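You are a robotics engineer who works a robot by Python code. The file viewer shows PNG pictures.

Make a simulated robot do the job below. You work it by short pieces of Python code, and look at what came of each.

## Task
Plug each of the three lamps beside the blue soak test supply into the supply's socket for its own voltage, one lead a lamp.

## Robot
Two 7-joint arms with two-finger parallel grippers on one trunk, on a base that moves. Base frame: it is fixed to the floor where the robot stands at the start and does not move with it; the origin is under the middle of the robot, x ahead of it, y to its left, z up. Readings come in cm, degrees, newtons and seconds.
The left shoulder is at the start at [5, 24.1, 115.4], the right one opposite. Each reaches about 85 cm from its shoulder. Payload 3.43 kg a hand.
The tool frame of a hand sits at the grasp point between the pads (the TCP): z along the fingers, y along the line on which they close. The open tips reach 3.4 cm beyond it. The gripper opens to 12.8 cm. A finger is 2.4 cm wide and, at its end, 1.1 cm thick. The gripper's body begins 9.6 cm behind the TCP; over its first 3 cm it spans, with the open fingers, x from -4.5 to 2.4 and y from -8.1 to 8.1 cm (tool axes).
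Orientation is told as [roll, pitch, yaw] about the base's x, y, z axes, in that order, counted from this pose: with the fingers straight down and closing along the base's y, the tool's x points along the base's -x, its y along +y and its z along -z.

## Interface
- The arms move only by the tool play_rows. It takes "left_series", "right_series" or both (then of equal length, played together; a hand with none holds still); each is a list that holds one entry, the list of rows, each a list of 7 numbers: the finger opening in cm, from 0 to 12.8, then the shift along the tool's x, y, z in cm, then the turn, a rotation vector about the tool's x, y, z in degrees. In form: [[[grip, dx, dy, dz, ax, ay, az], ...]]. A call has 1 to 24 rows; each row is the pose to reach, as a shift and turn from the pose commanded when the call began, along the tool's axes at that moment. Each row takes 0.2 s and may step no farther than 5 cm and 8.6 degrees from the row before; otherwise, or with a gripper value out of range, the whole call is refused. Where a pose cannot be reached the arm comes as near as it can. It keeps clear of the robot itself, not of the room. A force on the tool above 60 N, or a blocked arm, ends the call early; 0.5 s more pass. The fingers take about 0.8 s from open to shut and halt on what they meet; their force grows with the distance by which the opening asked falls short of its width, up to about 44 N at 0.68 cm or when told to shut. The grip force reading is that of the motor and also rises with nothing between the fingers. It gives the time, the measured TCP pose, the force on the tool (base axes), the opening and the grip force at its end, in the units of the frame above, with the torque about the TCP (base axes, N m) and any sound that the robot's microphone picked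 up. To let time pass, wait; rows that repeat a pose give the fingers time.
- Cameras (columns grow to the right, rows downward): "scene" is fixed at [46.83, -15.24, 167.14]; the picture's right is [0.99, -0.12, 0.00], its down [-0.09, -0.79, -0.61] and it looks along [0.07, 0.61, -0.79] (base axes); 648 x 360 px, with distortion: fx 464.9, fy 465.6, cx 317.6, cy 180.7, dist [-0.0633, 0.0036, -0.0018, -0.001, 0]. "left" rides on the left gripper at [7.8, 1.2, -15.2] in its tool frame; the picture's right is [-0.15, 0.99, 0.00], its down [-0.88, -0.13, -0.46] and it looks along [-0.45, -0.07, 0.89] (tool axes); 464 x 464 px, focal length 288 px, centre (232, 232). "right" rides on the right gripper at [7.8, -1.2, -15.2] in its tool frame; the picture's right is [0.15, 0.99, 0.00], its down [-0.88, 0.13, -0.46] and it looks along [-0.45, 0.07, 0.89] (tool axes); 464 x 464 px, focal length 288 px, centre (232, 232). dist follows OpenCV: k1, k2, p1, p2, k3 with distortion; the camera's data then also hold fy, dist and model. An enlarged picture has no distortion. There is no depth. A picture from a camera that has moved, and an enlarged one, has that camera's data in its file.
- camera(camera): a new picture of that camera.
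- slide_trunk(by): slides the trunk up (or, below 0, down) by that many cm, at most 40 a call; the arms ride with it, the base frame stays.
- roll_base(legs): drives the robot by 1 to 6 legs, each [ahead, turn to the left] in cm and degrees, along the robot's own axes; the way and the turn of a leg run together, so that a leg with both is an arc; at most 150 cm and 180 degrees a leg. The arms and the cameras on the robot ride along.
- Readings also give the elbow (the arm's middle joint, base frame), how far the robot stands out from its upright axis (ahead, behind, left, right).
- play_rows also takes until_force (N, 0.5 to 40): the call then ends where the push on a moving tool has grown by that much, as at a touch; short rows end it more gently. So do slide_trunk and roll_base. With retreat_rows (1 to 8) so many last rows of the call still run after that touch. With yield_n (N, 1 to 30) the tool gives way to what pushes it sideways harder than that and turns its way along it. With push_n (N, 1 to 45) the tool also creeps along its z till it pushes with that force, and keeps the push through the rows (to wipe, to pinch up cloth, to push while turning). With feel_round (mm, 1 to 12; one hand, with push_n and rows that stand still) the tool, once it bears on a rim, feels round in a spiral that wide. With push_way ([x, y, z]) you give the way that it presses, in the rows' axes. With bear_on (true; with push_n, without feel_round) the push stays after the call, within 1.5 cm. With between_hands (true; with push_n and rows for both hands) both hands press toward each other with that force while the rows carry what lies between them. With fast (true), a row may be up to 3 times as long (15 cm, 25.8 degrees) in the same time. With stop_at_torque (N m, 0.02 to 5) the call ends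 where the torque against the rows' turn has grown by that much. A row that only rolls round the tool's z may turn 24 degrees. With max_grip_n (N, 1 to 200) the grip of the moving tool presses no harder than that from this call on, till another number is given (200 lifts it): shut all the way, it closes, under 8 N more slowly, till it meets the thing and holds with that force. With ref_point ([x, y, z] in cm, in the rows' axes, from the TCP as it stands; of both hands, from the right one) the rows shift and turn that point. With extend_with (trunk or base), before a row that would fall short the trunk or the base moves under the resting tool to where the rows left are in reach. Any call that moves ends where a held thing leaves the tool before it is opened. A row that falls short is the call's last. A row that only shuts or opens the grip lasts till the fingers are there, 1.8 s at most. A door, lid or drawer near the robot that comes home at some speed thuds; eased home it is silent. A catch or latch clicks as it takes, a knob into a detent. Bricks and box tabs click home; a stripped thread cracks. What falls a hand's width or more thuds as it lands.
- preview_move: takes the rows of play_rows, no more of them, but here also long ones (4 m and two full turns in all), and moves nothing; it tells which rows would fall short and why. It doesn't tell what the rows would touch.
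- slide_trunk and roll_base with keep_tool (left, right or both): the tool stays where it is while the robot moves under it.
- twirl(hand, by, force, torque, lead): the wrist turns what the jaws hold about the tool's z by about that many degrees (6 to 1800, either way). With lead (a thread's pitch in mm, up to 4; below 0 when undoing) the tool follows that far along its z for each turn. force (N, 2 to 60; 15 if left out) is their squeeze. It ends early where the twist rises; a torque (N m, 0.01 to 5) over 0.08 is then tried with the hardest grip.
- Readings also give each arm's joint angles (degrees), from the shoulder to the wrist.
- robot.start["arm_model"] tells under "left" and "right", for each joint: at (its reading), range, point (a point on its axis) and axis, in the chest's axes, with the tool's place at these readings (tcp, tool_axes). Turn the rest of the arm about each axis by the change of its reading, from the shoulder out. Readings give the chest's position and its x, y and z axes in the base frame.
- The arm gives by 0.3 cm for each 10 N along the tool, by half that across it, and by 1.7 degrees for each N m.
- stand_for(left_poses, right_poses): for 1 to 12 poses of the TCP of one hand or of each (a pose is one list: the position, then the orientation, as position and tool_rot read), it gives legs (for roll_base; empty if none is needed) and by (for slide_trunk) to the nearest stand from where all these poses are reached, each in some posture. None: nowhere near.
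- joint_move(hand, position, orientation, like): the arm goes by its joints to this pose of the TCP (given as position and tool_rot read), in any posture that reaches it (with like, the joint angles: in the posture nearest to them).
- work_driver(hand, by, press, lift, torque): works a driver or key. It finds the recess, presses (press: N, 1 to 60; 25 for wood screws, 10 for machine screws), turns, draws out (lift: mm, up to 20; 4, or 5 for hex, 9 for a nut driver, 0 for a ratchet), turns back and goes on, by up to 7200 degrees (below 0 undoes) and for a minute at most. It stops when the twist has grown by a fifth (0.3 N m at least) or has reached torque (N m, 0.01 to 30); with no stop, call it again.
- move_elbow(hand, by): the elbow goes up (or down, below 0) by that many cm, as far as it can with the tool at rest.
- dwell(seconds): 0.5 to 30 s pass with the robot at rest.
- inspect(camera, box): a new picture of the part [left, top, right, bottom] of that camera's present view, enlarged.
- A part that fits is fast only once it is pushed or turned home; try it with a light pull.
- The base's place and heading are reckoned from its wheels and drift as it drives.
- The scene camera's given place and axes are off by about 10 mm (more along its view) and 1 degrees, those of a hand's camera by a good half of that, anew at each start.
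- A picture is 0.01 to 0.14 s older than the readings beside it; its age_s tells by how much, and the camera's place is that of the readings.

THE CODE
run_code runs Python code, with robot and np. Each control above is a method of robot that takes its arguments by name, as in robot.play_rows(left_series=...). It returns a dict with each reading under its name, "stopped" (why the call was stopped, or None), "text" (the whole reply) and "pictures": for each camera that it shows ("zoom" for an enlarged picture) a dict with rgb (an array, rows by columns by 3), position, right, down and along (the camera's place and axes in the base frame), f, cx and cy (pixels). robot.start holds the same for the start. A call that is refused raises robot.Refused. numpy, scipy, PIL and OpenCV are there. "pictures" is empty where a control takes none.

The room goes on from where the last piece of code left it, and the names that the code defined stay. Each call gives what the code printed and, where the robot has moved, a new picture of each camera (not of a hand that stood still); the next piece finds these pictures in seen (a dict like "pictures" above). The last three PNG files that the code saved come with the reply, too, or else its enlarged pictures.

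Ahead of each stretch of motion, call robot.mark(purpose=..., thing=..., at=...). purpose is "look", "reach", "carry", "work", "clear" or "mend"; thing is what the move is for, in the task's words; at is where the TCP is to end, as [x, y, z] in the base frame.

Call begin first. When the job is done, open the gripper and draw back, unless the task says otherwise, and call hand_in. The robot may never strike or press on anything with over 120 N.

Request:
begin()

```text
The code runs in /workdir/runs/start0.
clock: 0.0
left_position: [22.71, 29.55, 118.41]
left_tool_rot: [0.0, -0.1, 0.0]
left_force: [0.4, -0.1, -0.2]
left_ft_torque: [-0.01, 0.0, 0.02]
left_gripper_width: 12.81
left_finger_force: 0.1
left_joint angles: [18.8, 127.0, 25.8, 123.5, -33.4, 101.6, -137.6]
left_elbow: [0.68, 48.54, 134.37]
right_position: [36.76, 5.6, 113.85]
right_tool_rot: [0.0, 0.0, 0.0]
right_force: [1.3, -0.4, -0.2]
right_ft_torque: [-0.01, -0.02, 0.0]
right_gripper_width: 12.79
right_finger_force: 0.1
right_joint angles: [110.9, 0.5, -73.1, 81.7, -70.7, 108.9, -92.4]
right_elbow: [33.89, -22.62, 126.62]
trunk travel left (down, up): [-32.5, 7.6]
robot x, y, heading: [0.35, -0.12, -0.0]
stands out: [41.5, 28.0, 55.8, 29.7]
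chest position: [0.04, 0.09, 115.44]
chest axes: [[1.0, 0.0, 0.0], [0.0, 1.0, 0.0], [0.0, 0.0, 1.0]]
at 0 s; pictures: scene, right, left
```

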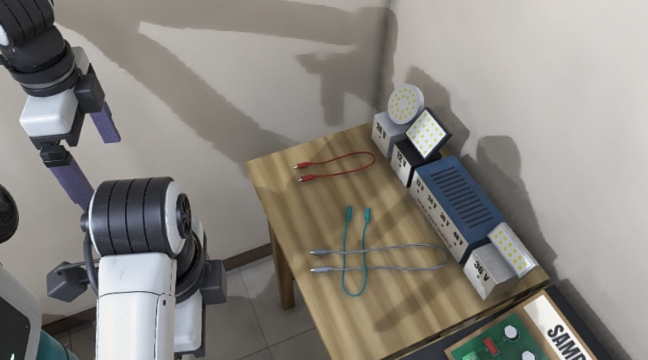

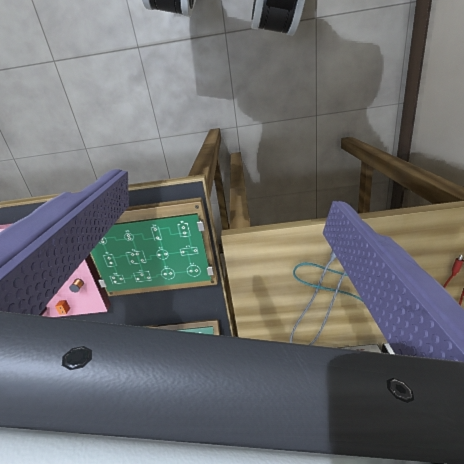

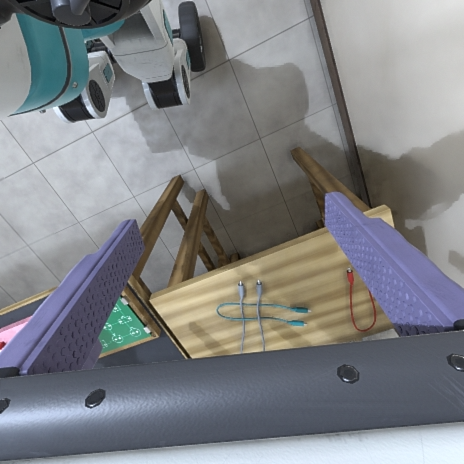

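```python
print(robot.start.keys())
for k,v in robot.start['pictures'].items():
    print(k,{a:b for a,b in v.items() if a!='rgb'})
r=robot.inspect(camera='scene',box=[350,70,550,310])
print(r['text'])
z1=r['pictures']['zoom']; print({a:b for a,b in z1.items() if a!='rgb'}, z1['rgb'].shape)
r=robot.inspect(camera='scene',box=[280,130,460,310])
z2=r['pictures']['zoom']
print(robot.start['arm_model'])
```

```text
dict_keys(['stopped', 'text', 'clock', 'left_position', 'left_tool_rot', 'left_force', 'left_ft_torque', 'left_gripper_width', 'left_finger_force', 'left_joint angles', 'left_elbow', 'right_position', 'right_tool_rot', 'right_force', 'right_ft_torque', 'right_gripper_width', 'right_finger_force', 'right_joint angles', 'right_elbow', 'trunk travel left (down, up)', 'robot x, y, heading', 'stands out', 'chest position', 'chest axes', 'pictures', 'arm_model'])
scene {'position': array([ 46.83, -15.24, 167.14]), 'right': array([ 0.9932, -0.1167,  0.    ]), 'down': array([-0.0925, -0.7871, -0.6098]), 'along': array([ 0.0712,  0.6056, -0.7925]), 'f': 464.9, 'cx': 317.6, 'cy': 180.7, 'fy': 465.6, 'dist': array([-0.0633,  0.0036, -0.0018, -0.001 ,  0.    ]), 'model': 'radial', 'age_s': 0.091}
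right {'position': array([ 29.05,   4.46, 129.09]), 'right': array([-1.455e-01,  9.893e-01, -2.000e-04]), 'down': array([0.8798, 0.1295, 0.4573]), 'along': array([ 0.4525,  0.0664, -0.8893]), 'f': 288.4, 'cx': 232.0, 'cy': 232.0, 'age_s': 0.08}
left {'position': array([ 14.95,  30.62, 133.65]), 'right': array([0.1461, 0.9893, 0.    ]), 'down': array([ 0.8809, -0.1301,  0.455 ]), 'along': array([ 0.4501, -0.0665, -0.8905]), 'f': 288.4, 'cx': 232.0, 'cy': 232.0, 'age_s': 0.084}
1.47 times; it has an f, cx and cy of its own
{'position': array([ 46.83, -15.24, 167.14]), 'right': array([ 0.9932, -0.1167,  0.    ]), 'down': array([-0.0925, -0.7871, -0.6098]), 'along': array([ 0.0712,  0.6056, -0.7925]), 'f': 681.5, 'cx': 137.8, 'cy': 164.9, 'age_s': 0.091} (359, 648, 3)
{'left': {'at': [18.82, 127.01, 25.83, 123.54, -33.43, 101.61, -137.63], 'range': [[-66.0, 170.0], [-23.0, 147.0], [-147.0, 147.0], [2.0, 144.0], [-164.0, 164.0], [-115.0, 115.0], [-172.0, 172.0]], 'point': [[5.0, 17.67, 0.0], [5.0, 24.11, 0.0], [3.19, 31.54, 5.3], [0.46, 48.34, 18.9], [7.9, 43.05, 22.48], [22.67, 29.59, 26.59], [22.67, 29.59, 21.09]], 'axis': [[0.0, -1.0, 0.0], [0.9465, 0.0, 0.3227], [0.1942, -0.7985, -0.5698], [0.6444, 0.5418, -0.5396], [-0.7238, 0.6598, -0.2018], [0.6737, 0.739, 0.0], [-0.0004, 0.0004, 1.0]], 'slides': [False, False, False, False, False, False, False], 'tcp': [22.68, 29.58, 2.99], 'tool_axes': [[-1.0, -0.0004, -0.0004], [-0.0004, 1.0, -0.0004], [0.0004, -0.0004, -1.0]]}, 'right': {'at': [110.9, 0.5, -73.05, 81.71, -70.66, 108.9, -92.39], 'range': [[-66.0, 170.0], [-23.0, 147.0], [-147.0, 147.0], [2.0, 144.0], [-164.0, 164.0], [-115.0, 115.0], [-172.0, 172.0]], 'point': [[5.0, -17.68, 0.0], [5.0, -24.12, 0.0], [13.69, -24.2, 3.32], [33.77, -22.47, 11.61], [36.02, -13.69, 15.35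], [36.83, 5.59, 21.95], [36.83, 5.59, 16.45]], 'axis': [[0.0, -1.0, 0.0], [0.3568, 0.0, -0.9342], [0.9341, -0.0088, 0.3568], [-0.3437, -0.2915, 0.8927], [0.0395, 0.9453, 0.3238], [-0.9991, 0.0418, 0.0], [0.0, -0.0001, -1.0]], 'slides': [False, False, False, False, False, False, False], 'tcp': [36.83, 5.59, -1.65], 'tool_axes': [[-1.0, 0.0001, 0.0], [0.0001, 1.0, -0.0001], [0.0, -0.0001, -1.0]]}}
at 0 s; pictures: 002_zoom.png, 003_zoom.png
```

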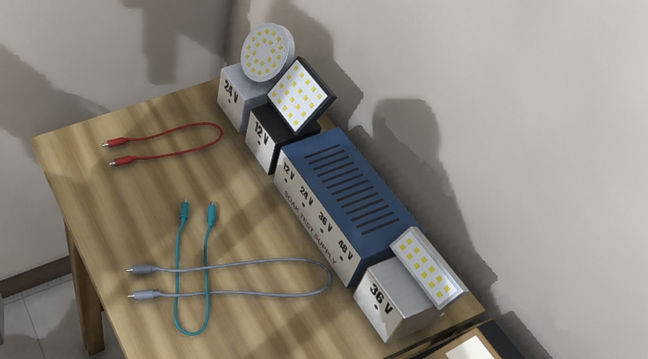

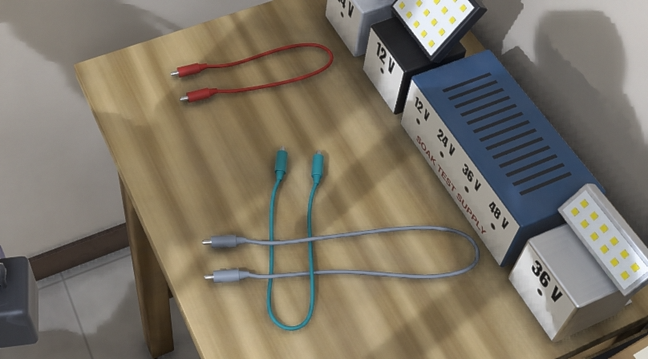

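```python
from PIL import Image
import cv2
Z={}
def zoom(cam,box,name=None):
    r=robot.inspect(camera=cam,box=box); p=r['pictures']['zoom']
    if name: Z[name]=p
    return p
a=zoom('scene',[362,110,470,190],'s_l')
b=zoom('scene',[390,170,498,260],'s_sup')
c=zoom('scene',[430,230,538,310],'s_36')
print(a['rgb'].shape)
```

```text
(359, 648, 3)
at 0 s; pictures: 004_zoom.png, 005_zoom.png, 006_zoom.png
```

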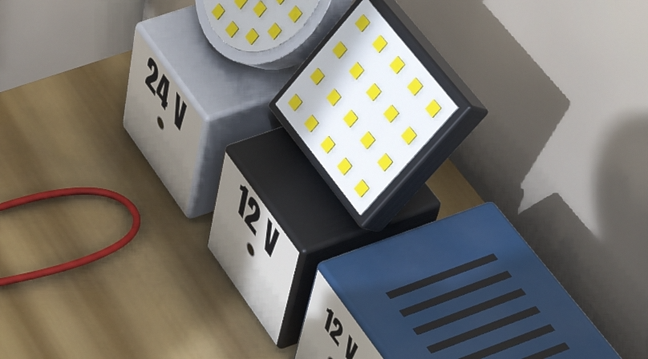

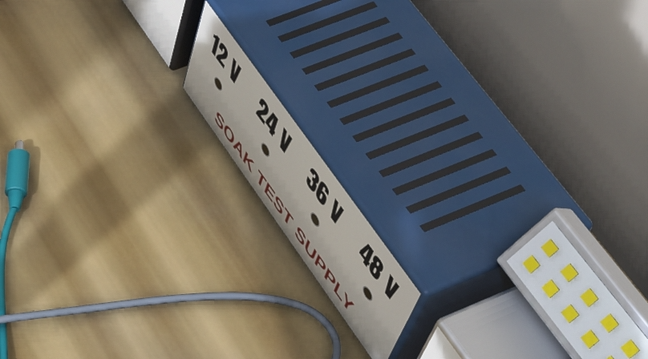

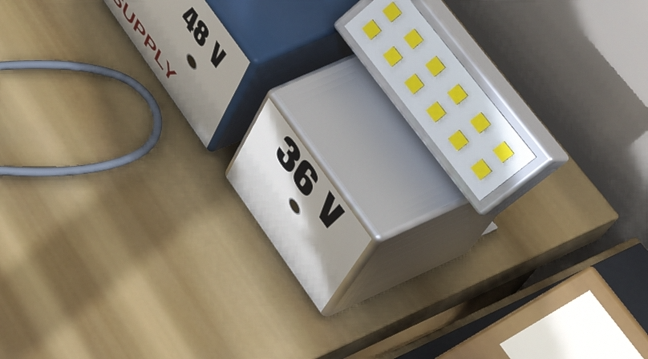

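```python
a=zoom('scene',[280,140,388,200],'s_red')
b=zoom('scene',[296,228,404,300],'s_grey')
c=zoom('left',[205,255,325,375],'l_grey')
```

```text
at 0 s; pictures: 007_zoom.png, 008_zoom.png, 009_zoom.png
```

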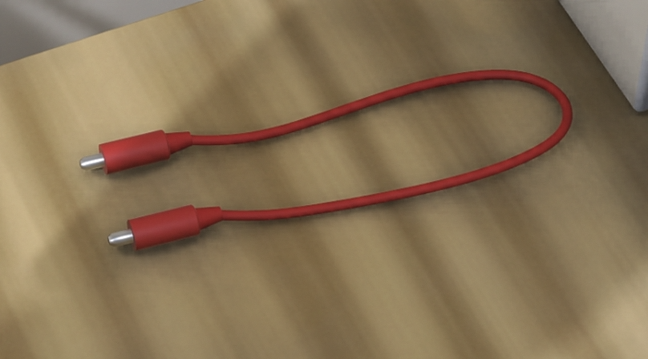

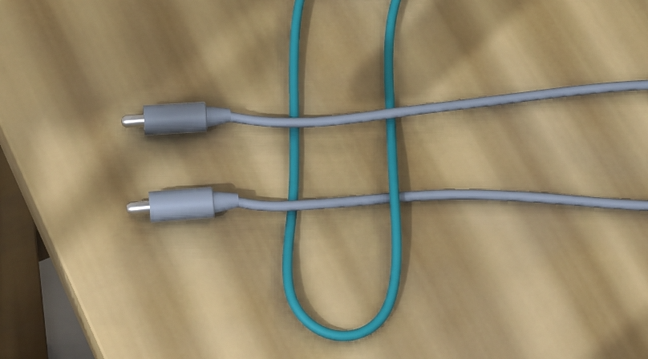

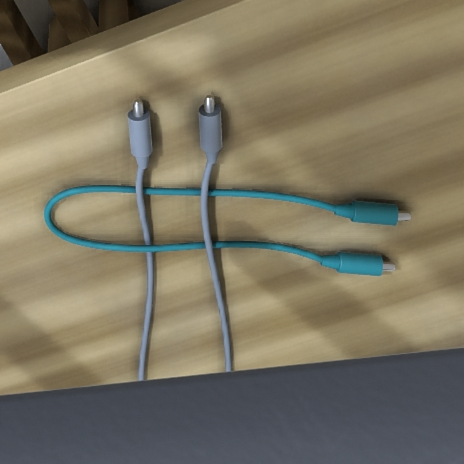

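```python
a=zoom('scene',[332,240,380,280],'s_x')
b=zoom('left',[225,290,275,335],'l_x')
c=zoom('left',[320,255,400,340],'l_red')
```

```text
at 0 s; pictures: 010_zoom.png, 011_zoom.png, 012_zoom.png
```

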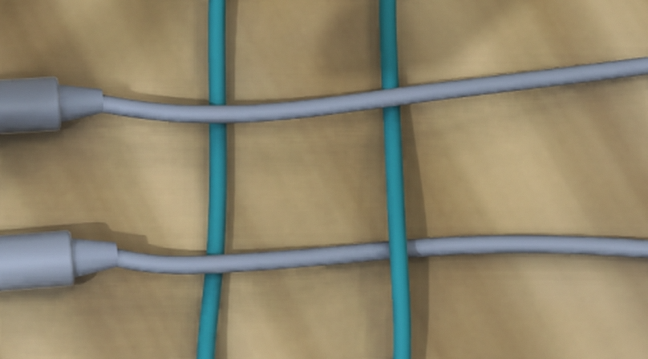

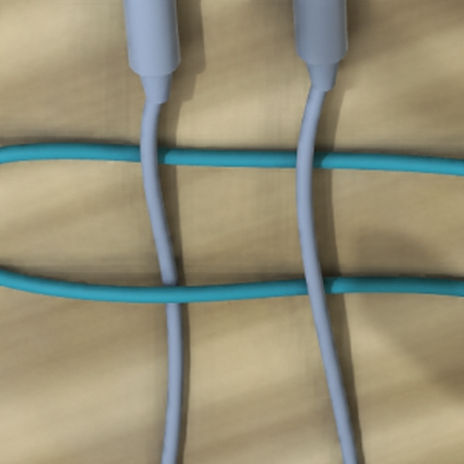

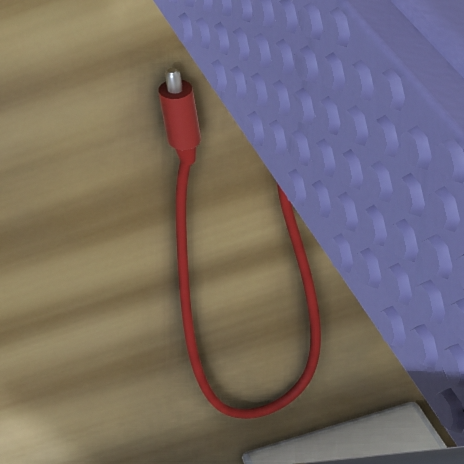

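```python
a=zoom('right',[280,240,400,360],'r_x')
b=zoom('right',[404,230,464,320],'r_red')
c=zoom('scene',[305,195,413,255],'s_teal')
```

```text
at 0 s; pictures: 013_zoom.png, 014_zoom.png, 015_zoom.png
```

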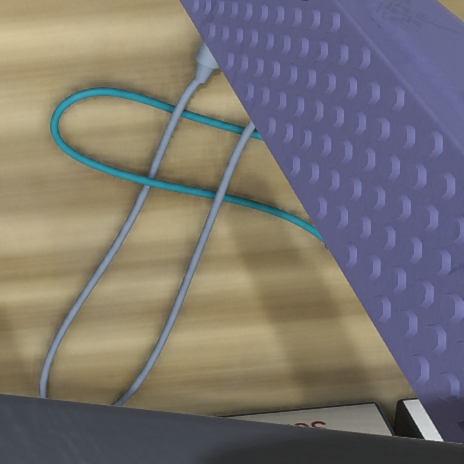

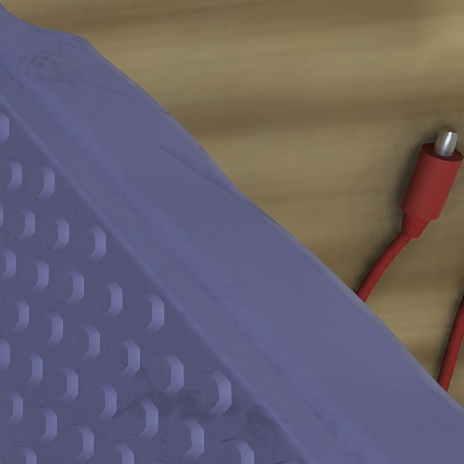

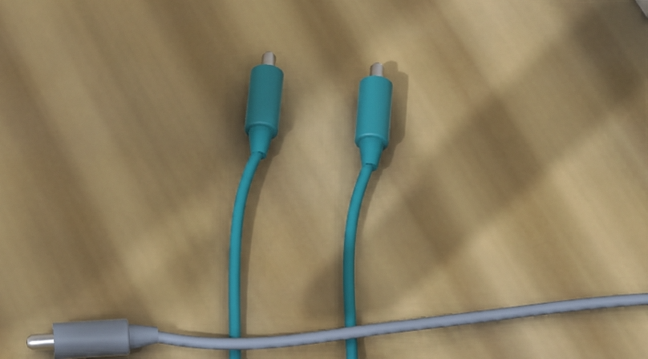

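```python
def ray(p,u,v):
    if 'dist' in p:
        K=np.array([[p['f'],0,p['cx']],[0,p.get('fy',p['f']),p['cy']],[0,0,1]])
        x,y=cv2.undistortPoints(np.array([[[u,v]]],float),K,np.array(p['dist']))[0,0]
    else:
        x=(u-p['cx'])/p['f']; y=(v-p['cy'])/p['f']
    d=np.array(p['along'])+x*np.array(p['right'])+y*np.array(p['down'])
    return np.array(p['position'],float), d/np.linalg.norm(d)
def tri(obs):
    A=np.zeros((3,3));b=np.zeros(3);rs=[]
    for p,u,v in obs:
        o,d=ray(p,u,v);M=np.eye(3)-np.outer(d,d);A+=M;b+=M@o;rs.append((o,M))
    X=np.linalg.solve(A,b)
    return X,[round(float(np.linalg.norm(M@(X-o))),2) for o,M in rs]
def onz(p,u,v,z):
    o,d=ray(p,u,v);return o+d*(z-o[2])/d[2]
def proj(p,X):
    X=np.array(X,float)-np.array(p['position']);x=X@p['right']/(X@p['along']);y=X@p['down']/(X@p['along'])
    if 'dist' in p:
        k1,k2,p1,p2,k3=p['dist'];r2=x*x+y*y;s=1+k1*r2+k2*r2*r2
        x,y=x*s+2*p1*x*y+p2*(r2+2*x*x),y*s+p1*(r2+2*y*y)+2*p2*x*y
    return np.array([p['cx']+p['f']*x,p['cy']+p.get('fy',p['f'])*y])
np.set_printoptions(precision=2,suppress=True)
print('greyA tip',tri([(Z['s_grey'],122,121),(Z['l_grey'],210,96)]))
print('greyB tip',tri([(Z['s_grey'],127,208),(Z['l_grey'],138,100)]))
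print('teal1 tip',tri([(Z['s_teal'],269,52),(Z['l_grey'],411,216)]))
print('teal2 tip',tri([(Z['s_teal'],377,63),(Z['l_grey'],396,267)]))
print('redB tip',tri([(Z['s_red'],108,239),(Z['l_red'],173,70),(Z['r_red'],449,130)]))
print('x B2',tri([(Z['s_x'],399,248),(Z['l_x'],171,294),(Z['r_x'],149,182)]))
print('x A2',tri([(Z['s_x'],391,97),(Z['l_x'],315,286),(Z['r_x'],220,196)]))
print('x B1',tri([(Z['s_x'],214,263),(Z['l_x'],150,155),(Z['r_x'],177,111)]))
```

```text
greyA tip (array([50.86, 30.47, 84.89]), [0.66, 0.66])
greyB tip (array([50.67, 26.64, 84.76]), [0.66, 0.66])
teal1 tip (array([60.62, 40.9 , 85.27]), [0.53, 0.53])
teal2 tip (array([64.39, 39.97, 85.26]), [0.51, 0.51])
redB tip (array([50.03, 48.48, 85.59]), [0.56, 0.62, 0.16])
x B2 (array([61.17, 25.91, 84.7 ]), [0.59, 0.67, 0.17])
x A2 (array([61.5 , 29.53, 84.76]), [0.48, 0.5, 0.26])
x B1 (array([57.  , 26.05, 84.55]), [0.53, 0.58, 0.24])
at 0 s; pictures: none, as the robot has not moved
```

```python
zt=84.4
pts={'24 bl':('s_l',124,126),'24 br':('s_l',190,217),'12 bl':('s_l',209,245),'12 br':('s_l',279,347),'sup bl':('s_sup',184,88),'sup br':('s_36',210,151),'36 bl':('s_36',226,175),'36 br':('s_36',327,316)}
P={k:onz(Z[v[0]],v[1],v[2],zt) for k,v in pts.items()}
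for k in P: print(k,P[k])
def onplane(p,u,v,A,B):
    n=np.cross(B-A,[0,0,1]);o,d=ray(p,u,v);return o+d*((A-o)@n)/(d@n)
S={}
S['L24']=onplane(Z['s_l'],160,123,P['24 bl'],P['24 br'])
S['L12']=onplane(Z['s_l'],250,249,P['12 bl'],P['12 br'])
S['L36']=onplane(Z['s_36'],293.5,206,P['36 bl'],P['36 br'])
for n,(u,v) in {'S12':(218,84),'S24':(265,150),'S36':(315,220),'S48':(367,293)}.items():
    S[n]=onplane(Z['s_sup'],u,v,P['sup bl'],P['sup br'])
for k in S: print(k,S[k])
print('tops',onplane(Z['s_l'],137,23,P['24 bl'],P['24 br']),onplane(Z['s_l'],208,113,P['24 bl'],P['24 br']),onplane(Z['s_l'],226,148,P['12 bl'],P['12 br']),onplane(Z['s_l'],301,253,P['12 bl'],P['12 br']),onplane(Z['s_l'],319,263,P['sup bl'],P['sup br']),onplane(Z['s_36'],252,61,P['sup bl'],P['sup br']),onplane(Z['s_36'],270,92,P['36 bl'],P['36 br']),onplane(Z['s_36'],377,239,P['36 bl'],P['36 br']))
sc=robot.start['pictures']['scene']
for n,(u,v) in {'tab FL':(246,161),'tab BR':(551,279),'tab front':(322,358)}.items(): print(n,onz(sc,u,v,zt))
def L(p,pl):
    q=np.array([onz(p,u,v,zt+.4) for u,v in pl]);return np.linalg.norm(np.diff(q,axis=0),axis=1).sum(),q
print('red',L(Z['s_red'],[(190,140),(250,137),(320,115),(400,90),(470,75),(520,77),(555,92),(568,115),(555,143),(510,165),(440,184),(360,201),(280,214),(220,214)])[0])
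print('teal',L(z2,[(279,180),(273,205),(272,250),(269,300),(275,322),(290,328),(305,322),(313,300),(311,240),(311,205),(316,183)])[0])
print('grey',L(z2,[(246,241),(280,243),(350,234),(420,227),(455,231),(474,243),(477,258),(465,272),(435,276),(380,274),(320,272),(275,276),(250,275)])[0])
print('plug red',[onz(Z['s_red'],u,v,zt+.7) for u,v in [(108,239),(132,234),(196,220),(220,214),(128,220),(136,249)]])
print('plug grey',[onz(Z['s_grey'],u,v,zt+.7) for u,v in [(122,121),(145,120),(206,116),(231,116),(175,103),(176,133)]])
for a,b in [('L12','S12'),('L24','S24'),('L36','S36')]: print(a,np.linalg.norm(S[a]-S[b]))
```

```text
24 bl [68.82 59.44 84.4 ]
24 br [71.04 52.66 84.4 ]
12 bl [71.62 50.68 84.4 ]
12 br [73.69 43.81 84.4 ]
sup bl [74.08 42.4  84.4 ]
sup br [79.81 23.87 84.4 ]
36 bl [80.17 22.63 84.4 ]
36 br [82.43 15.65 84.4 ]
L24 [69.82 56.37 87.78]
L12 [72.57 47.51 87.77]
L36 [81.23 19.34 87.76]
S12 [74.81 40.04 87.86]
S24 [76.19 35.59 87.85]
S36 [77.58 31.1  87.86]
S48 [78.94 26.69 87.85]
tops [68.79 59.52 92.06] [71.01 52.73 92.24] [71.57 50.84 91.68] [73.65 43.93 91.64] [74.03 42.57 92.51] [79.75 24.08 92.21] [80.15 22.68 91.94] [82.37 15.83 91.72]
tab FL [38.41 55.65 84.4 ]
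tab BR [97.03 18.37 84.4 ]
tab front [50.47  9.02 84.4 ]
red 31.26722617635558
teal 35.224673673876
grey 48.81345683293331
plug red [array([49.88, 48.18, 85.1 ]), array([50.79, 48.31, 85.1 ]), array([53.24, 48.69, 85.1 ]), array([54.16, 48.87, 85.1 ]), array([50.71, 48.99, 85.1 ]), array([50.87, 47.59, 85.1 ])]
plug grey [array([50.47, 29.73, 85.1 ]), array([51.4 , 29.67, 85.1 ]), array([53.87, 29.56, 85.1 ]), array([54.87, 29.44, 85.1 ]), array([52.7, 30.3, 85.1]), array([52.57, 28.94, 85.1 ])]
L12 7.795212473005524
L24 21.74140937169257
L36 12.317819857419053
at 0 s; pictures: none, as the robot has not moved
```

```python
th=np.radians(17.3);U=np.array([np.cos(th),np.sin(th),0]);V=np.array([-np.sin(th),np.cos(th),0])
uv=lambda X:np.array([X@U,X@V,X[2]])
lp=robot.start['pictures']['left'];rp=robot.start['pictures']['right']
for n,(p,u,v) in {'wall1':(lp,310,0),'wall2':(lp,362,200),'wall3':(rp,413,0),'wall4':(rp,392,200),'wall5':(sc,225,272),'caster':(lp,170,108),'casterR':(lp,85,120),'casterL r':(rp,275,35),'wheelL':(lp,197,70),'legL':(sc,287,309)}.items():
    X=onz(p,u,v,0);print(n,X,uv(X))
for n,(p,u,v) in {'tabFR':(lp,151,295),'tabFL':(lp,387,205),'tabFR r':(rp,222,231),'tab2':(rp,207,177),'tab2b':(rp,0,203)}.items():
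    X=onz(p,u,v,zt);print(n,X,uv(X))
print('leg foot',tri([(lp,200,191),(rp,236,153)]),tri([(lp,179,177),(rp,215,130)]),tri([(lp,297,150),(rp,346,140)]))
for k in S: print(k,uv(S[k]))
a=zoom('scene',[0,40,200,220])
b=zoom('scene',[490,255,544,295])
c=zoom('left',[290,170,464,344],'fing')
```

```text
wall1 [-8.35 63.14  0.  ] [10.81 62.76  0.  ]
wall2 [74.35 86.56  0.  ] [96.73 60.54  0.  ]
wall3 [-6.53 64.33  0.  ] [12.89 63.36  0.  ]
wall4 [66.69 86.97  0.  ] [89.54 63.2   0.  ]
wall5 [20.12 71.49  0.  ] [40.47 62.28  0.  ]
caster [19.86  3.15  0.  ] [19.9 -2.9  0. ]
casterR [ 19.15 -34.53   0.  ] [  8.01 -38.66   0.  ]
casterL r [10.77 17.94  0.  ] [15.62 13.92  0.  ]
wheelL [ 7.67 17.39  0.  ] [12.49 14.32  0.  ]
legL [43.33 53.41  0.  ] [57.25 38.11  0.  ]
tabFR [52.4   7.41 84.4 ] [52.23 -8.5  84.4 ]
tabFL [38.5  55.82 84.4 ] [53.36 41.84 84.4 ]
tabFR r [51.85  6.05 84.4 ] [51.3  -9.64 84.4 ]
tab2 [42.66  2.44 84.4 ] [ 41.45 -10.35  84.4 ]
tab2b [ 52.04 -31.02  84.4 ] [ 40.46 -45.09  84.4 ]
leg foot (array([54.11, 10.  , 10.57]), [0.66, 0.66]) (array([47.75,  0.54,  4.48]), [1.07, 1.07]) (array([43.35, 54.43,  5.92]), [0.8, 0.8])
L24 [83.43 33.06 87.78]
L12 [83.42 23.78 87.77]
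L36 [83.31 -5.69 87.76]
S12 [83.33 15.98 87.86]
S24 [83.32 11.32 87.85]
S36 [83.32  6.63 87.86]
S48 [83.31  2.01 87.85]
at 0 s; pictures: 016_zoom.png, 017_zoom.png, 018_zoom.png
```

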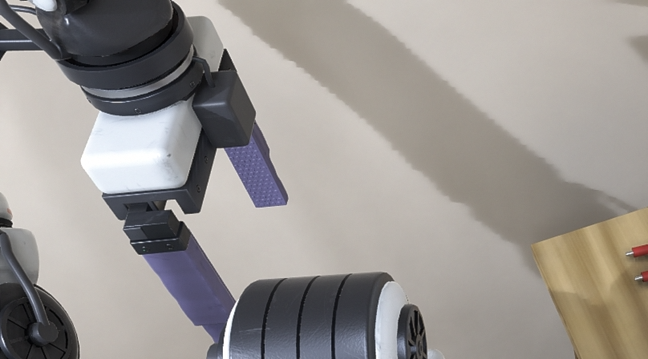

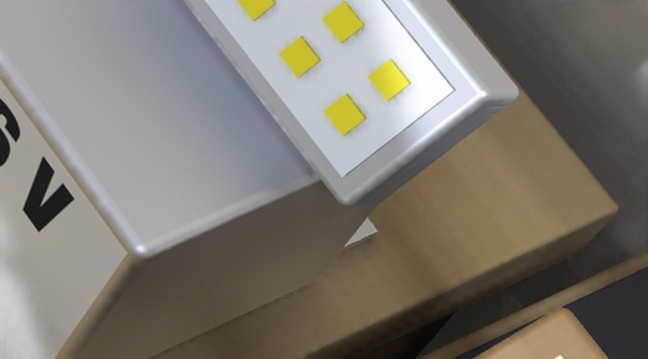

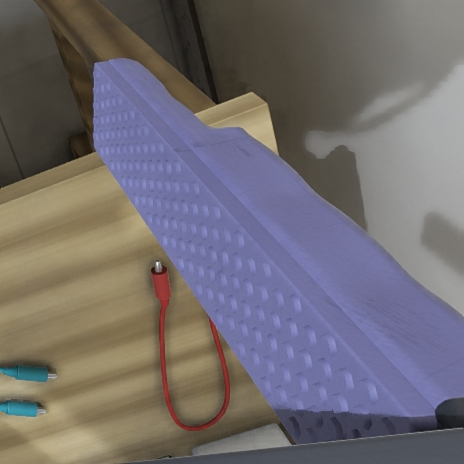

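```python
from scipy.spatial.transform import Rotation as Rot
R0=np.diag([-1.,1,-1])
def RofRPY(r): return Rot.from_euler('xyz',r,degrees=True).as_matrix()@R0
def RPYofR(R): return Rot.from_matrix(R@R0.T).as_euler('xyz',degrees=True)
st=robot.start
Rl=RofRPY(st['left_tool_rot']);pl=np.array(st['left_position'])
for u,v in [(95,63),(93,147),(292,440),(410,415),(180,153)]:
    o,d=ray(Z['fing'],u,v);o=Rl.T@(o-pl);d=Rl.T@d;print((u,v),o+d*(6.4-o[1])/d[1])
a=zoom('left',[0,0,230,230])
poses=[list(S[k]-2.3*U+[0,0,2.6])+[0,-15,17.3] for k in ['L24','L36','S12']]+[[53.5,29.6,87.7,0,-15,178],[53,52,87.7,0,-15,189],[60,38,87.7,0,-15,80]]
print(robot.stand_for(left_poses=[[float(x) for x in p] for p in poses])['text'])
```

```text
(95, 63) [0.31 6.4  3.4 ]
(93, 147) [-2.18  6.4   3.59]
(292, 440) [-2.06  6.4  -6.83]
(410, 415) [ 0.47  6.4  -8.83]
(180, 153) [ 0.48  6.4  -2.17]
legs: [[15.0, 0.0], [0.0, -15.0]]
by: 0.0
at 0 s; pictures: scene, 019_zoom.png
```

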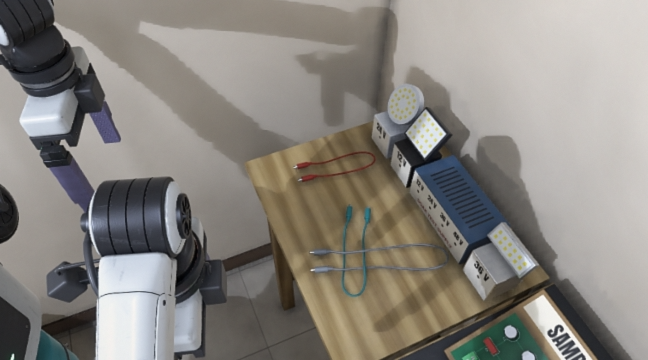

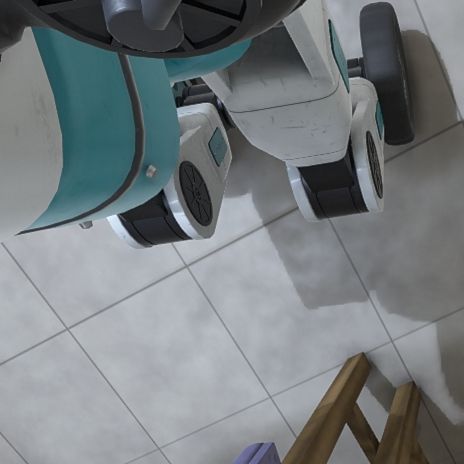

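```python
robot.mark(purpose='reach',thing='grey lead',at=[37.7,29.5,118.4])
r=robot.roll_base(legs=[[15,0]])
print(r['text'])
last=r
```

```text
clock: 1.7
left_position: [37.2, 29.82, 118.36]
left_tool_rot: [0.0, 0.0, 0.3]
left_force: [0.6, 0.3, 0.2]
left_ft_torque: [-0.02, 0.02, -0.06]
left_gripper_width: 12.81
left_finger_force: 0.0
left_joint angles: [18.8, 127.0, 25.8, 123.5, -33.4, 101.6, -137.6]
left_elbow: [14.72, 48.36, 134.19]
right_position: [51.56, 5.87, 113.87]
right_tool_rot: [0.0, -0.1, 0.2]
right_force: [0.9, -0.4, -1.0]
right_ft_torque: [0.0, -0.02, -0.01]
right_gripper_width: 12.79
right_finger_force: 0.1
right_joint angles: [110.9, 0.5, -73.1, 81.7, -70.7, 108.9, -92.4]
right_elbow: [48.61, -22.01, 126.95]
trunk travel left (down, up): [-32.5, 7.6]
robot x, y, heading: [14.27, -0.01, 0.1]
stands out: [41.5, 28.0, 55.8, 29.7]
chest position: [14.75, 0.06, 115.46]
chest axes: [[1.0, 0.0037, -0.0004], [-0.0037, 1.0, 0.0], [0.0004, 0.0, 1.0]]
at 2 s; pictures: scene, right, left
```

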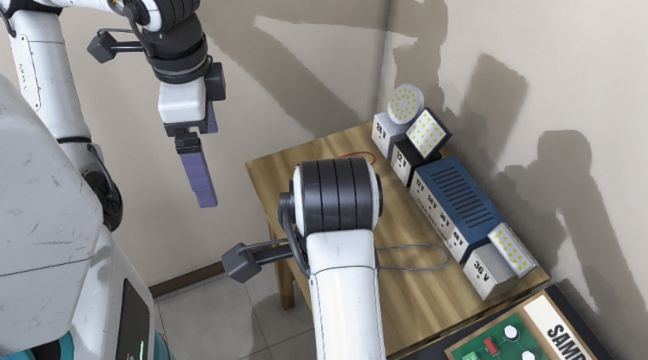

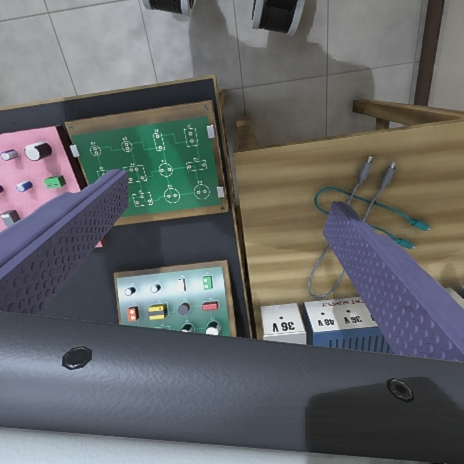

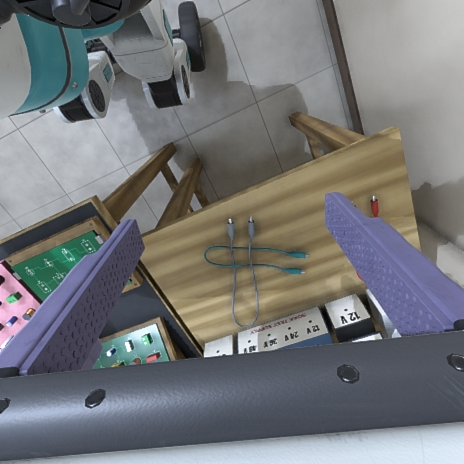

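```python
def hz(box,name,cam='left'):
    r=robot.inspect(camera=cam,box=[int(b) for b in box]);p=r['pictures']['zoom'];Z[name]=p;return p
a=hz([200,290,290,380],'v1a')
b=hz([275,285,365,375],'v1b')
c=hz([215,200,315,300],'v1c')
print({k:v for k,v in a.items() if k!='rgb'})
```

```text
{'position': array([ 29.51,  30.87, 133.62]), 'right': array([0.14, 0.99, 0.  ]), 'down': array([ 0.88, -0.13,  0.46]), 'along': array([ 0.45, -0.06, -0.89]), 'f': 1487.0, 'cx': 165.0, 'cy': -299.0, 'age_s': 0.089}
at 2 s; pictures: 024_zoom.png, 025_zoom.png, 026_zoom.png
```

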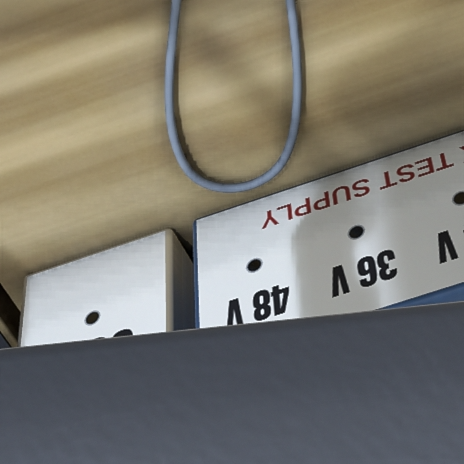

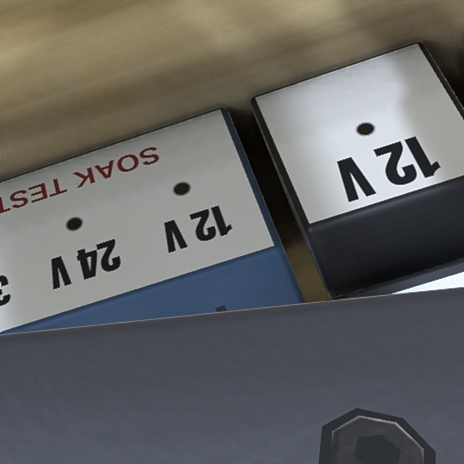

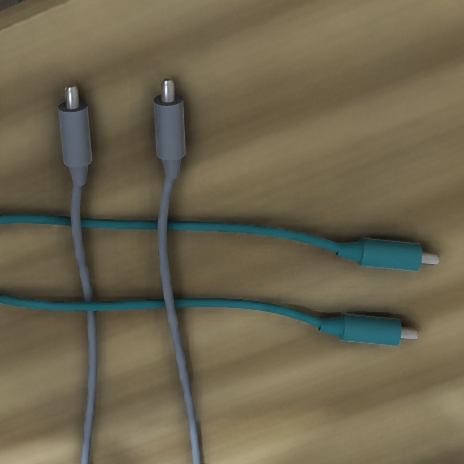

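```python
a=hz([255,265,375,385],'r1a','right')
b=hz([345,150,445,250],'r1b','right')
c=hz([350,180,400,230],'v1d')
```

```text
at 2 s; pictures: 027_zoom.png, 028_zoom.png, 029_zoom.png
```

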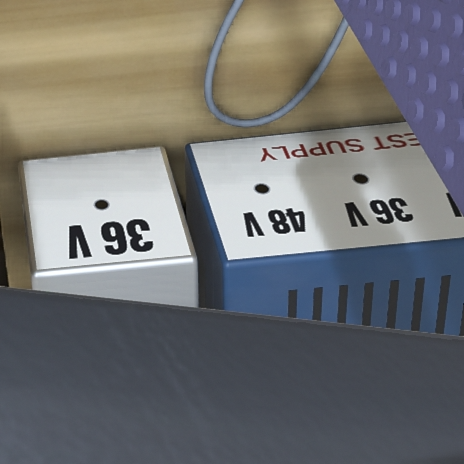

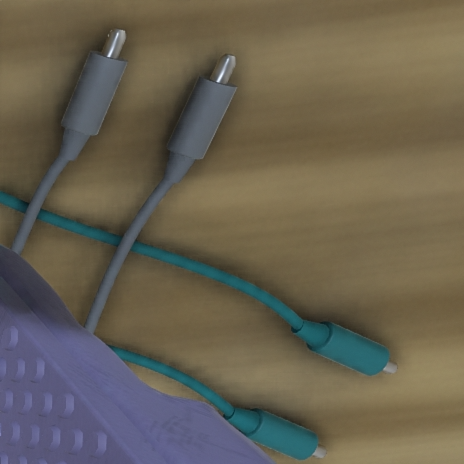

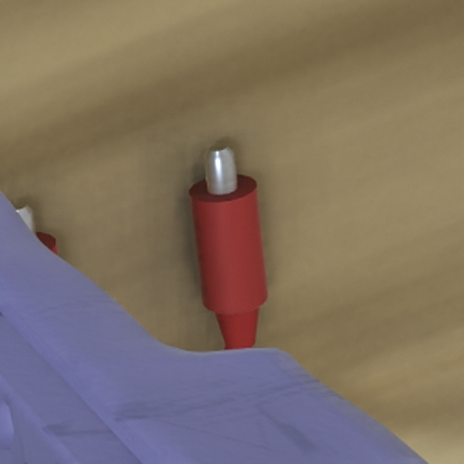

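```python
from scipy.interpolate import CubicSpline, PchipInterpolator
def Ryt(yaw,tilt,roll=0): return RofRPY([roll,-tilt,yaw])
def meas(hand='left',r=None):
    r=r or last
    return np.array(r[hand+'_position'],float),RofRPY(r[hand+'_tool_rot'])
def q_of(hand='left',r=None):
    r=r or last
    ro,pi,ya=r[hand+'_tool_rot']
    if ya<-90: ya+=360
    return np.array(list(r[hand+'_position'])+[ya,-pi,ro])
def rows_from(q0,qs,grips):
    p0=q0[:3];R0_=Ryt(*q0[3:]);out=[]
    for q,g in zip(qs,grips):
        d=R0_.T@(q[:3]-p0);a=Rot.from_matrix(R0_.T@Ryt(*q[3:])).as_rotvec(degrees=True)
        out.append([float(g)]+[round(float(x),4) for x in list(d)+list(a)])
    return out
def plan(q0,wps,vmax=3.5,wmax=8.2,n=None,ramp=2):
    Q=np.array([q0]+[np.array(w,float) for w in wps])
    cost=lambda D:np.maximum(np.linalg.norm(D[:,:3],axis=1)/vmax,np.linalg.norm(D[:,3:],axis=1)/wmax)+1e-6
    s=np.r_[0,np.cumsum(cost(np.diff(Q,axis=0)))]
    f=PchipInterpolator(s,Q);ss=np.linspace(0,s[-1],600);F=f(ss)
    c=np.r_[0,np.cumsum(cost(np.diff(F,axis=0)))]
    k=n or 2
    while True:
        w=np.array([min(1,(i+1)/(ramp+1),(k-i)/(ramp+1)) for i in range(k)])
        if n or w.sum()>=c[-1]: break
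        k+=1
    t=np.cumsum(w)/w.sum()*c[-1]
    return f(np.interp(t,c,ss))
def show(r,hand='left'):
    print('t',r['clock'],'stop',r['stopped'],'pos',r[hand+'_position'],'rot',r[hand+'_tool_rot'],'F',r[hand+'_force'],'T',r[hand+'_ft_torque'],'w',r[hand+'_gripper_width'],'gf',r[hand+'_finger_force'],'j',r[hand+'_joint angles'],'elb',r[hand+'_elbow'],'chest',r['chest position'])
for n,o in {'L36':[(Z['v1a'],92.5,318),(Z['r1a'],101.5,204.5)],'S48':[(Z['v1a'],254,265),(Z['r1a'],261.5,188.5)],'S36':[(Z['v1a'],356,232),(Z['r1a'],361,178.5)],'gA':[(Z['v1c'],167,79),(Z['r1b'],230,55)],'gB':[(Z['v1c'],71,86),(Z['r1b'],119,30)],'t1':[(Z['v1c'],439,259),(Z['r1b'],397,371)]}.items(): print(n,tri(o))
print(tri([(Z['v1c'],167,79),(Z['l_grey'],210,96)]),tri([(Z['v1c'],439,259),(Z['l_grey'],411,216)]))
qL=q_of('left');qR=q_of('right')
wl=plan(qL,[[54,30.3,97,178,15,0]],n=24,ramp=1)
wr=plan(qR,[[48,-20,114,0,0,0]],n=24)
print(robot.preview_move(left_series=[rows_from(qL,wl,[4]*24)],right_series=[rows_from(qR,wr,[12.8]*24)])['text'])
```

```text
L36 (array([81.97, 20.  , 87.64]), [0.4, 0.4])
S48 (array([79.54, 27.39, 87.87]), [0.38, 0.38])
S36 (array([78.03, 31.86, 88.06]), [0.37, 0.37])
gA (array([50.9 , 31.  , 85.13]), [0.59, 0.59])
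gB (array([50.71, 27.18, 84.97]), [0.62, 0.62])
t1 (array([60.79, 41.49, 85.4 ]), [0.43, 0.43])
(array([51.83, 31.11, 84.37]), [0.15, 0.15]) (array([61.71, 41.66, 84.7 ]), [0.18, 0.18])
every row is in reach
at 2 s; pictures: scene
```

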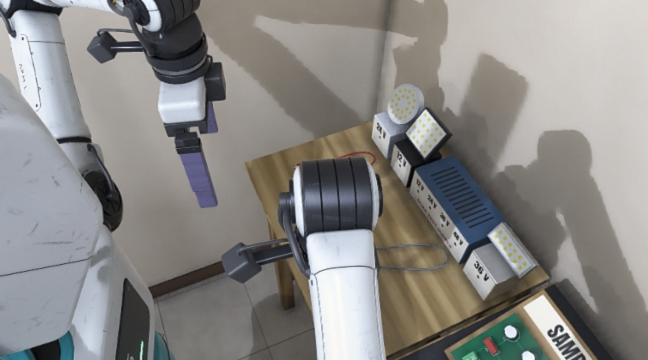

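```python
robot.mark(purpose='reach',thing='grey lead, first plug',at=[53.5,30.3,87.8])
wl=plan(qL,[[49,30,105,90,10,0]],n=13,ramp=1)
wr=plan(qR,[[48,-21,114,0,0,0]],n=13)
last=robot.play_rows(left_series=[rows_from(qL,wl,np.linspace(12.8,10,13))],right_series=[rows_from(qR,wr,[12.8]*13)])
qL=wl[-1].copy();qR=wr[-1].copy()
show(last);show(last,'right')
```

```text
t 5.2 stop None pos [49.16, 29.78, 104.98] rot [-0.1, -10.1, 89.9] F [-0.3, 0.0, 0.4] T [0.02, 0.02, -0.02] w 9.86 gf 0.0 j [-17.4, 134.8, 30.1, 124.0, -57.9, 79.3, -42.0] elb [27.74, 45.54, 136.24] chest [14.79, 0.05, 115.41]
t 5.2 stop None pos [48.04, -21.03, 113.97] rot [0.0, -0.1, 0.2] F [0.3, -0.9, -1.2] T [0.0, 0.0, -0.04] w 12.79 gf 0.1 j [124.3, 51.7, -85.4, 115.5, -55.8, 107.9, -109.7] elb [36.89, -46.8, 126.94] chest [14.79, 0.05, 115.41]
at 5 s; pictures: scene, right, left
```

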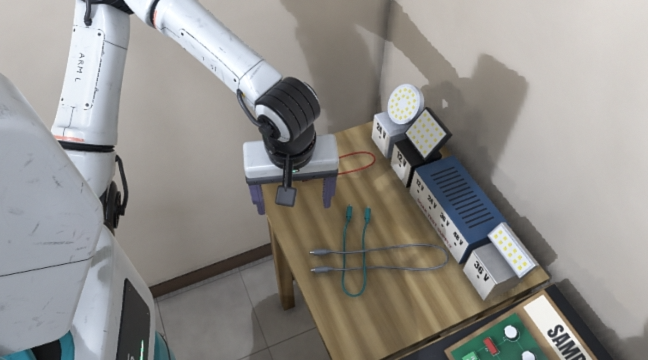

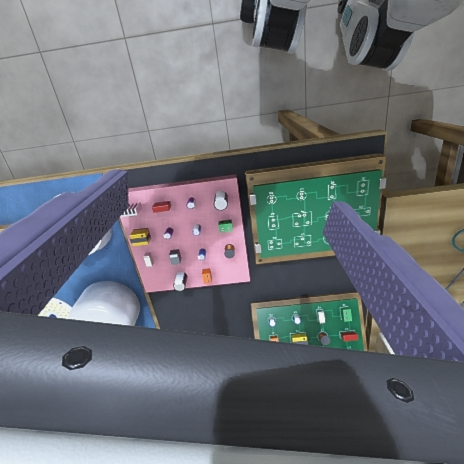

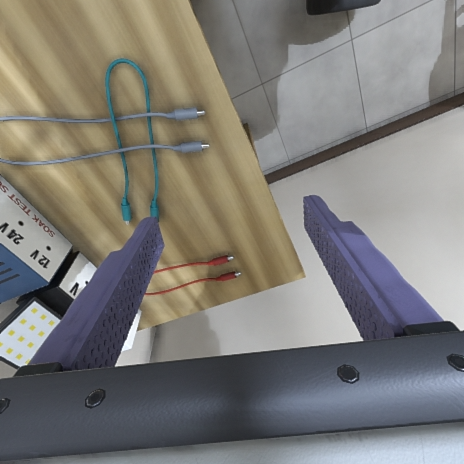

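```python
def hz(box,name,cam='left'):
    r=robot.inspect(camera=cam,box=[int(b) for b in box]);p=r['pictures']['zoom'];Z[name]=p
    if cam=='left': p['tcp']=meas('left')
    return p
a=hz([110,75,220,185],'v2a')
b=hz([0,200,80,280],'v2b')
c=hz([190,235,250,295],'v2c')
rr=robot.camera(camera='left');print(rr.keys(),rr['text'])
np.set_printoptions(precision=3,suppress=True)
p,R=meas();print(R.T@(a['position']-p),R.T@a['right'],R.T@a['down'],R.T@a['along'])
```

```text
dict_keys(['stopped', 'text', 'taken', 'pictures']) taken
[  7.67    1.106 -15.233] [-0.145  0.989  0.002] [-0.881 -0.129 -0.455] [-0.45  -0.068  0.89 ]
at 5 s; pictures: 034_zoom.png, 035_zoom.png, 036_zoom.png
```

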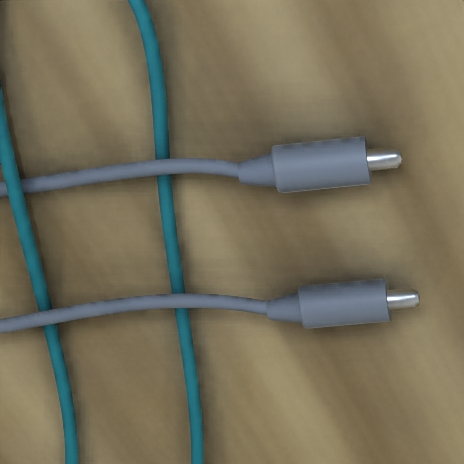

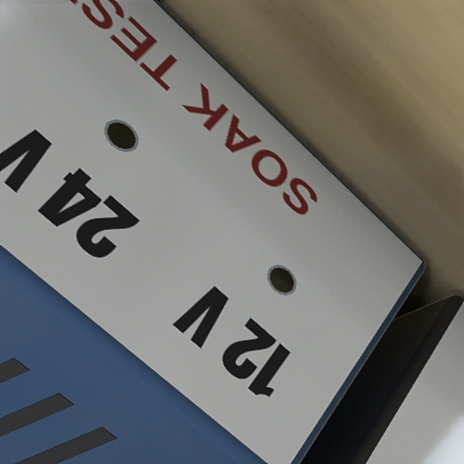

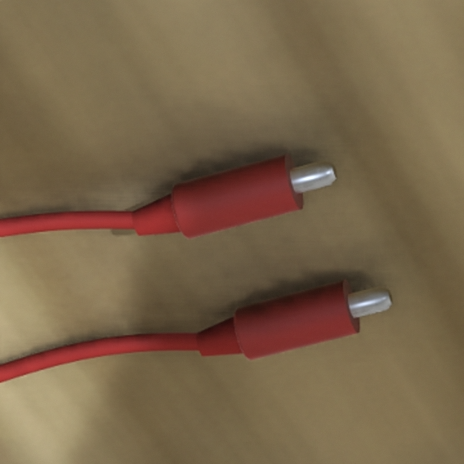

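```python
from scipy.optimize import least_squares
# observations: (view id, picture name, point, u, v)
OBS=[('v1','v1c','gA',167,80),('v1','v1c','gB',71,87),('v1','v1c','t1',438,259),('v1','v1c','t2',417,335),('v1','v1d','rB',219.5,150),
('v1','v1a','L36',92.5,318),('v1','v1a','S48',254,265),('v1','v1a','S36',356,232),('v1','v1b','S24',74,224),('v1','v1b','S12',181.5,188.5),('v1','v1b','L12',365,129),
('v2','v2a','gB',401,159),('v2','v2a','gA',419,297),('v2','v2b','S24',121.5,135),('v2','v2b','S12',282,279.5),('v2','v2c','rB',334,174),('v2','v2c','rA',390,299.5),
('s','s_grey','gA',122,121),('s','s_grey','gB',127,208),('s','s_teal','t1',269,53),('s','s_teal','t2',377,64),('s','s_red','rB',108,239),('s','s_red','rA',80,164),
('s','s_l','L24',160,123),('s','s_l','L12',250,249),('s','s_36','L36',293.5,206),('s','s_sup','S12',218,84),('s','s_sup','S24',265,150),('s','s_sup','S36',315,220),('s','s_sup','S48',367,293)]
def corr(p,c,e=None):
    A=np.array([p['right'],p['down'],p['along']]).T
    pos=np.array(p['position'])+A@c[:3];A=A@Rot.from_rotvec(c[3:6],degrees=True).as_matrix()
    if e is not None:
        pos=pos+e[:3];A=Rot.from_rotvec(e[3:],degrees=True).as_matrix()@A
    q=dict(p);q.update(position=pos,right=A[:,0],down=A[:,1],along=A[:,2],cx=p['cx']-0.5,cy=p['cy']-0.5);return q
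def BA(verbose=True):
    global CL,CS,PT,EV
    views=sorted({o[0] for o in OBS}-{'s'});names=sorted({o[2] for o in OBS})
    names=[n for n in names if len({o[0] for o in OBS if o[2]==n})>1]
    X0=[tri([(Z[o[1]],o[3],o[4]) for o in OBS if o[2]==n])[0] for n in names]
    nv=len(views)
    def un(x): return x[:6],x[6:12],dict(zip(views,x[12:12+6*nv].reshape(-1,6))),dict(zip(names,x[12+6*nv:].reshape(-1,3)))
    use=[o for o in OBS if o[2] in names]
    def res(x):
        cl,cs,ev,pt=un(x);out=[];cache={}
        for v,pn,n,u,w in use:
            if pn not in cache: cache[pn]=corr(Z[pn],cs) if v=='s' else corr(Z[pn],cl,ev[v])
            out+=list((proj(cache[pn],pt[n])-[u,w])/1.2)
        out+=list(cl/[.5,.5,.5,.6,.6,.6])+list(cs/[1,1,1.5,1,1,1])
        for v in views: out+=list(ev[v]/[.06,.06,.06,.08,.08,.08])
        return np.array(out)
    s=least_squares(res,np.r_[np.zeros(12+6*nv),np.ravel(X0)])
    CL,CS,EV,PT=un(s.x);sd=np.sqrt(np.diag(np.linalg.inv(s.jac.T@s.jac)))
    if verbose:
        print('CL',CL,'sd',sd[:6]);print('CS',CS);print('cost',s.cost,'max px',np.abs(s.fun[:2*len(use)]).max()*1.2)
        for v in views: print(v,EV[v])
        for i,n in enumerate(names): print(n,PT[n],sd[12+6*nv+3*i:][:3])
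BA()
```

```text
CL [ 1.201 -0.153 -0.727 -1.631 -1.409 -2.239] sd [0.2   0.363 0.411 0.177 0.291 0.421]
CS [-2.614 -0.308  4.477  1.348  2.079 -1.119]
cost 292.3246931654146 max px 11.313197428057606
v1 [ 0.017  0.01   0.038 -0.035 -0.002  0.089]
v2 [-0.009 -0.016 -0.033  0.021  0.002 -0.065]
L12 [72.221 47.995 91.087] [0.447 0.337 0.722]
L36 [79.865 21.231 92.708] [0.568 0.385 0.761]
S12 [74.307 40.931 91.575] [0.467 0.303 0.723]
S24 [75.569 36.705 91.627] [0.487 0.299 0.732]
S36 [76.771 32.455 91.966] [0.508 0.308 0.745]
S48 [77.929 28.213 92.281] [0.529 0.329 0.75 ]
gA [51.457 31.09  88.472] [0.149 0.135 0.754]
gB [51.238 27.495 88.701] [0.16  0.149 0.767]
rA [50.587 53.526 86.824] [0.189 0.495 0.787]
rB [51.962 54.047 82.376] [0.192 0.297 0.727]
t1 [60.808 41.434 88.258] [0.265 0.224 0.743]
t2 [64.366 40.539 88.447] [0.316 0.24  0.749]
at 5 s; pictures: none, as the robot has not moved
```

```python
OBS=[o if o[1]!='v1d' else ('v1','v1d','rA',219.5,150) for o in OBS]
BA()
```

```text
CL [ 0.005 -0.348 -0.213  0.314  0.279 -0.094] sd [0.231 0.349 0.41  0.168 0.301 0.436]
CS [ 0.299 -0.341  0.473  0.326  0.505  0.503]
cost 1.978875126507452 max px 0.546670231291273
v1 [-0.003  0.002 -0.003  0.005  0.002  0.004]
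v2 [ 0.001 -0.004  0.002 -0.003 -0.    -0.   ]
L12 [74.349 49.163 86.645] [0.47  0.364 0.793]
L36 [82.73  20.359 86.704] [0.592 0.41  0.873]
S12 [76.577 41.633 86.61 ] [0.487 0.329 0.807]
S24 [77.908 37.04  86.64 ] [0.506 0.323 0.816]
S36 [79.258 32.463 86.626] [0.527 0.333 0.837]
S48 [80.537 27.889 86.69 ] [0.549 0.353 0.85 ]
gA [51.679 31.639 83.319] [0.148 0.142 0.826]
gB [51.428 27.714 83.343] [0.159 0.151 0.842]
rA [50.629 54.507 83.277] [0.19  0.31  0.747]
rB [51.352 50.801 83.076] [0.182 0.646 1.003]
t1 [61.967 42.551 83.243] [0.275 0.248 0.819]
t2 [65.81  41.499 83.344] [0.327 0.263 0.829]
at 5 s; pictures: none, as the robot has not moved
```

```python
p=corr(Z['v2a'],CL);t=onz(p,419,297,83.3);b=onz(p,268,309,83.3);d=t-b;print(t,b,np.linalg.norm(d),np.degrees(np.arctan2(d[1],d[0])))
def go(wps,grip,g0=None,hold=0,vmax=3.5,n=None,ramp=2,wmax=8.2,**kw):
    global last,qL,gL
    w=plan(qL,wps,vmax=vmax,n=n,ramp=ramp,wmax=wmax)
    g=np.linspace(gL if g0 is None else g0,grip,len(w)+1)[1:]
    if hold: w=np.vstack([w]+[w[-1:]]*hold);g=np.r_[g,[grip]*hold]
    assert len(w)<=24,len(w)
    last=robot.play_rows(left_series=[rows_from(qL,w,g)],**kw)
    gL=grip
    qL=w[-1].copy() if not last['stopped'] else q_of('left')
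    show(last);print('rows',len(w),'cmd',qL)
    return last
gL=10
go([[54,31.5,95,178,15,0]],5,ramp=1)
```

```text
[51.674 31.633 83.3  ] [56.156 31.318 83.3  ] 4.493087490850813 175.98386630257187
t 8.1 stop None pos [54.06, 31.56, 95.03] rot [-0.1, -15.0, 177.9] F [-0.8, 0.5, -0.1] T [0.03, 0.01, -0.03] w 5.06 gf 0.0 j [-44.7, 135.5, 31.1, 102.8, -53.9, 76.3, 29.9] elb [36.51, 44.96, 130.73] chest [14.78, 0.06, 115.49]
rows 12 cmd [ 54.   31.5  95.  178.   15.    0. ]
at 8 s; pictures: scene, left
```

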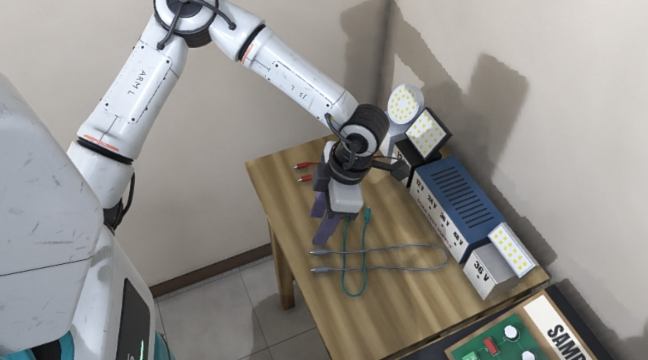

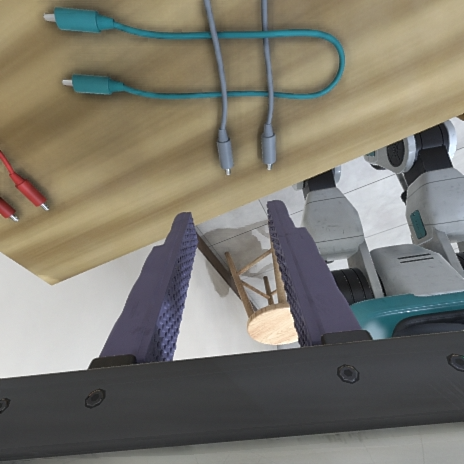

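```python
a=hz([205,110,290,195],'v3a')
b=hz([35,0,135,100],'v3b')
c=hz([0,165,65,230],'v3c')
```

```text
at 8 s; pictures: 040_zoom.png, 041_zoom.png, 042_zoom.png
```

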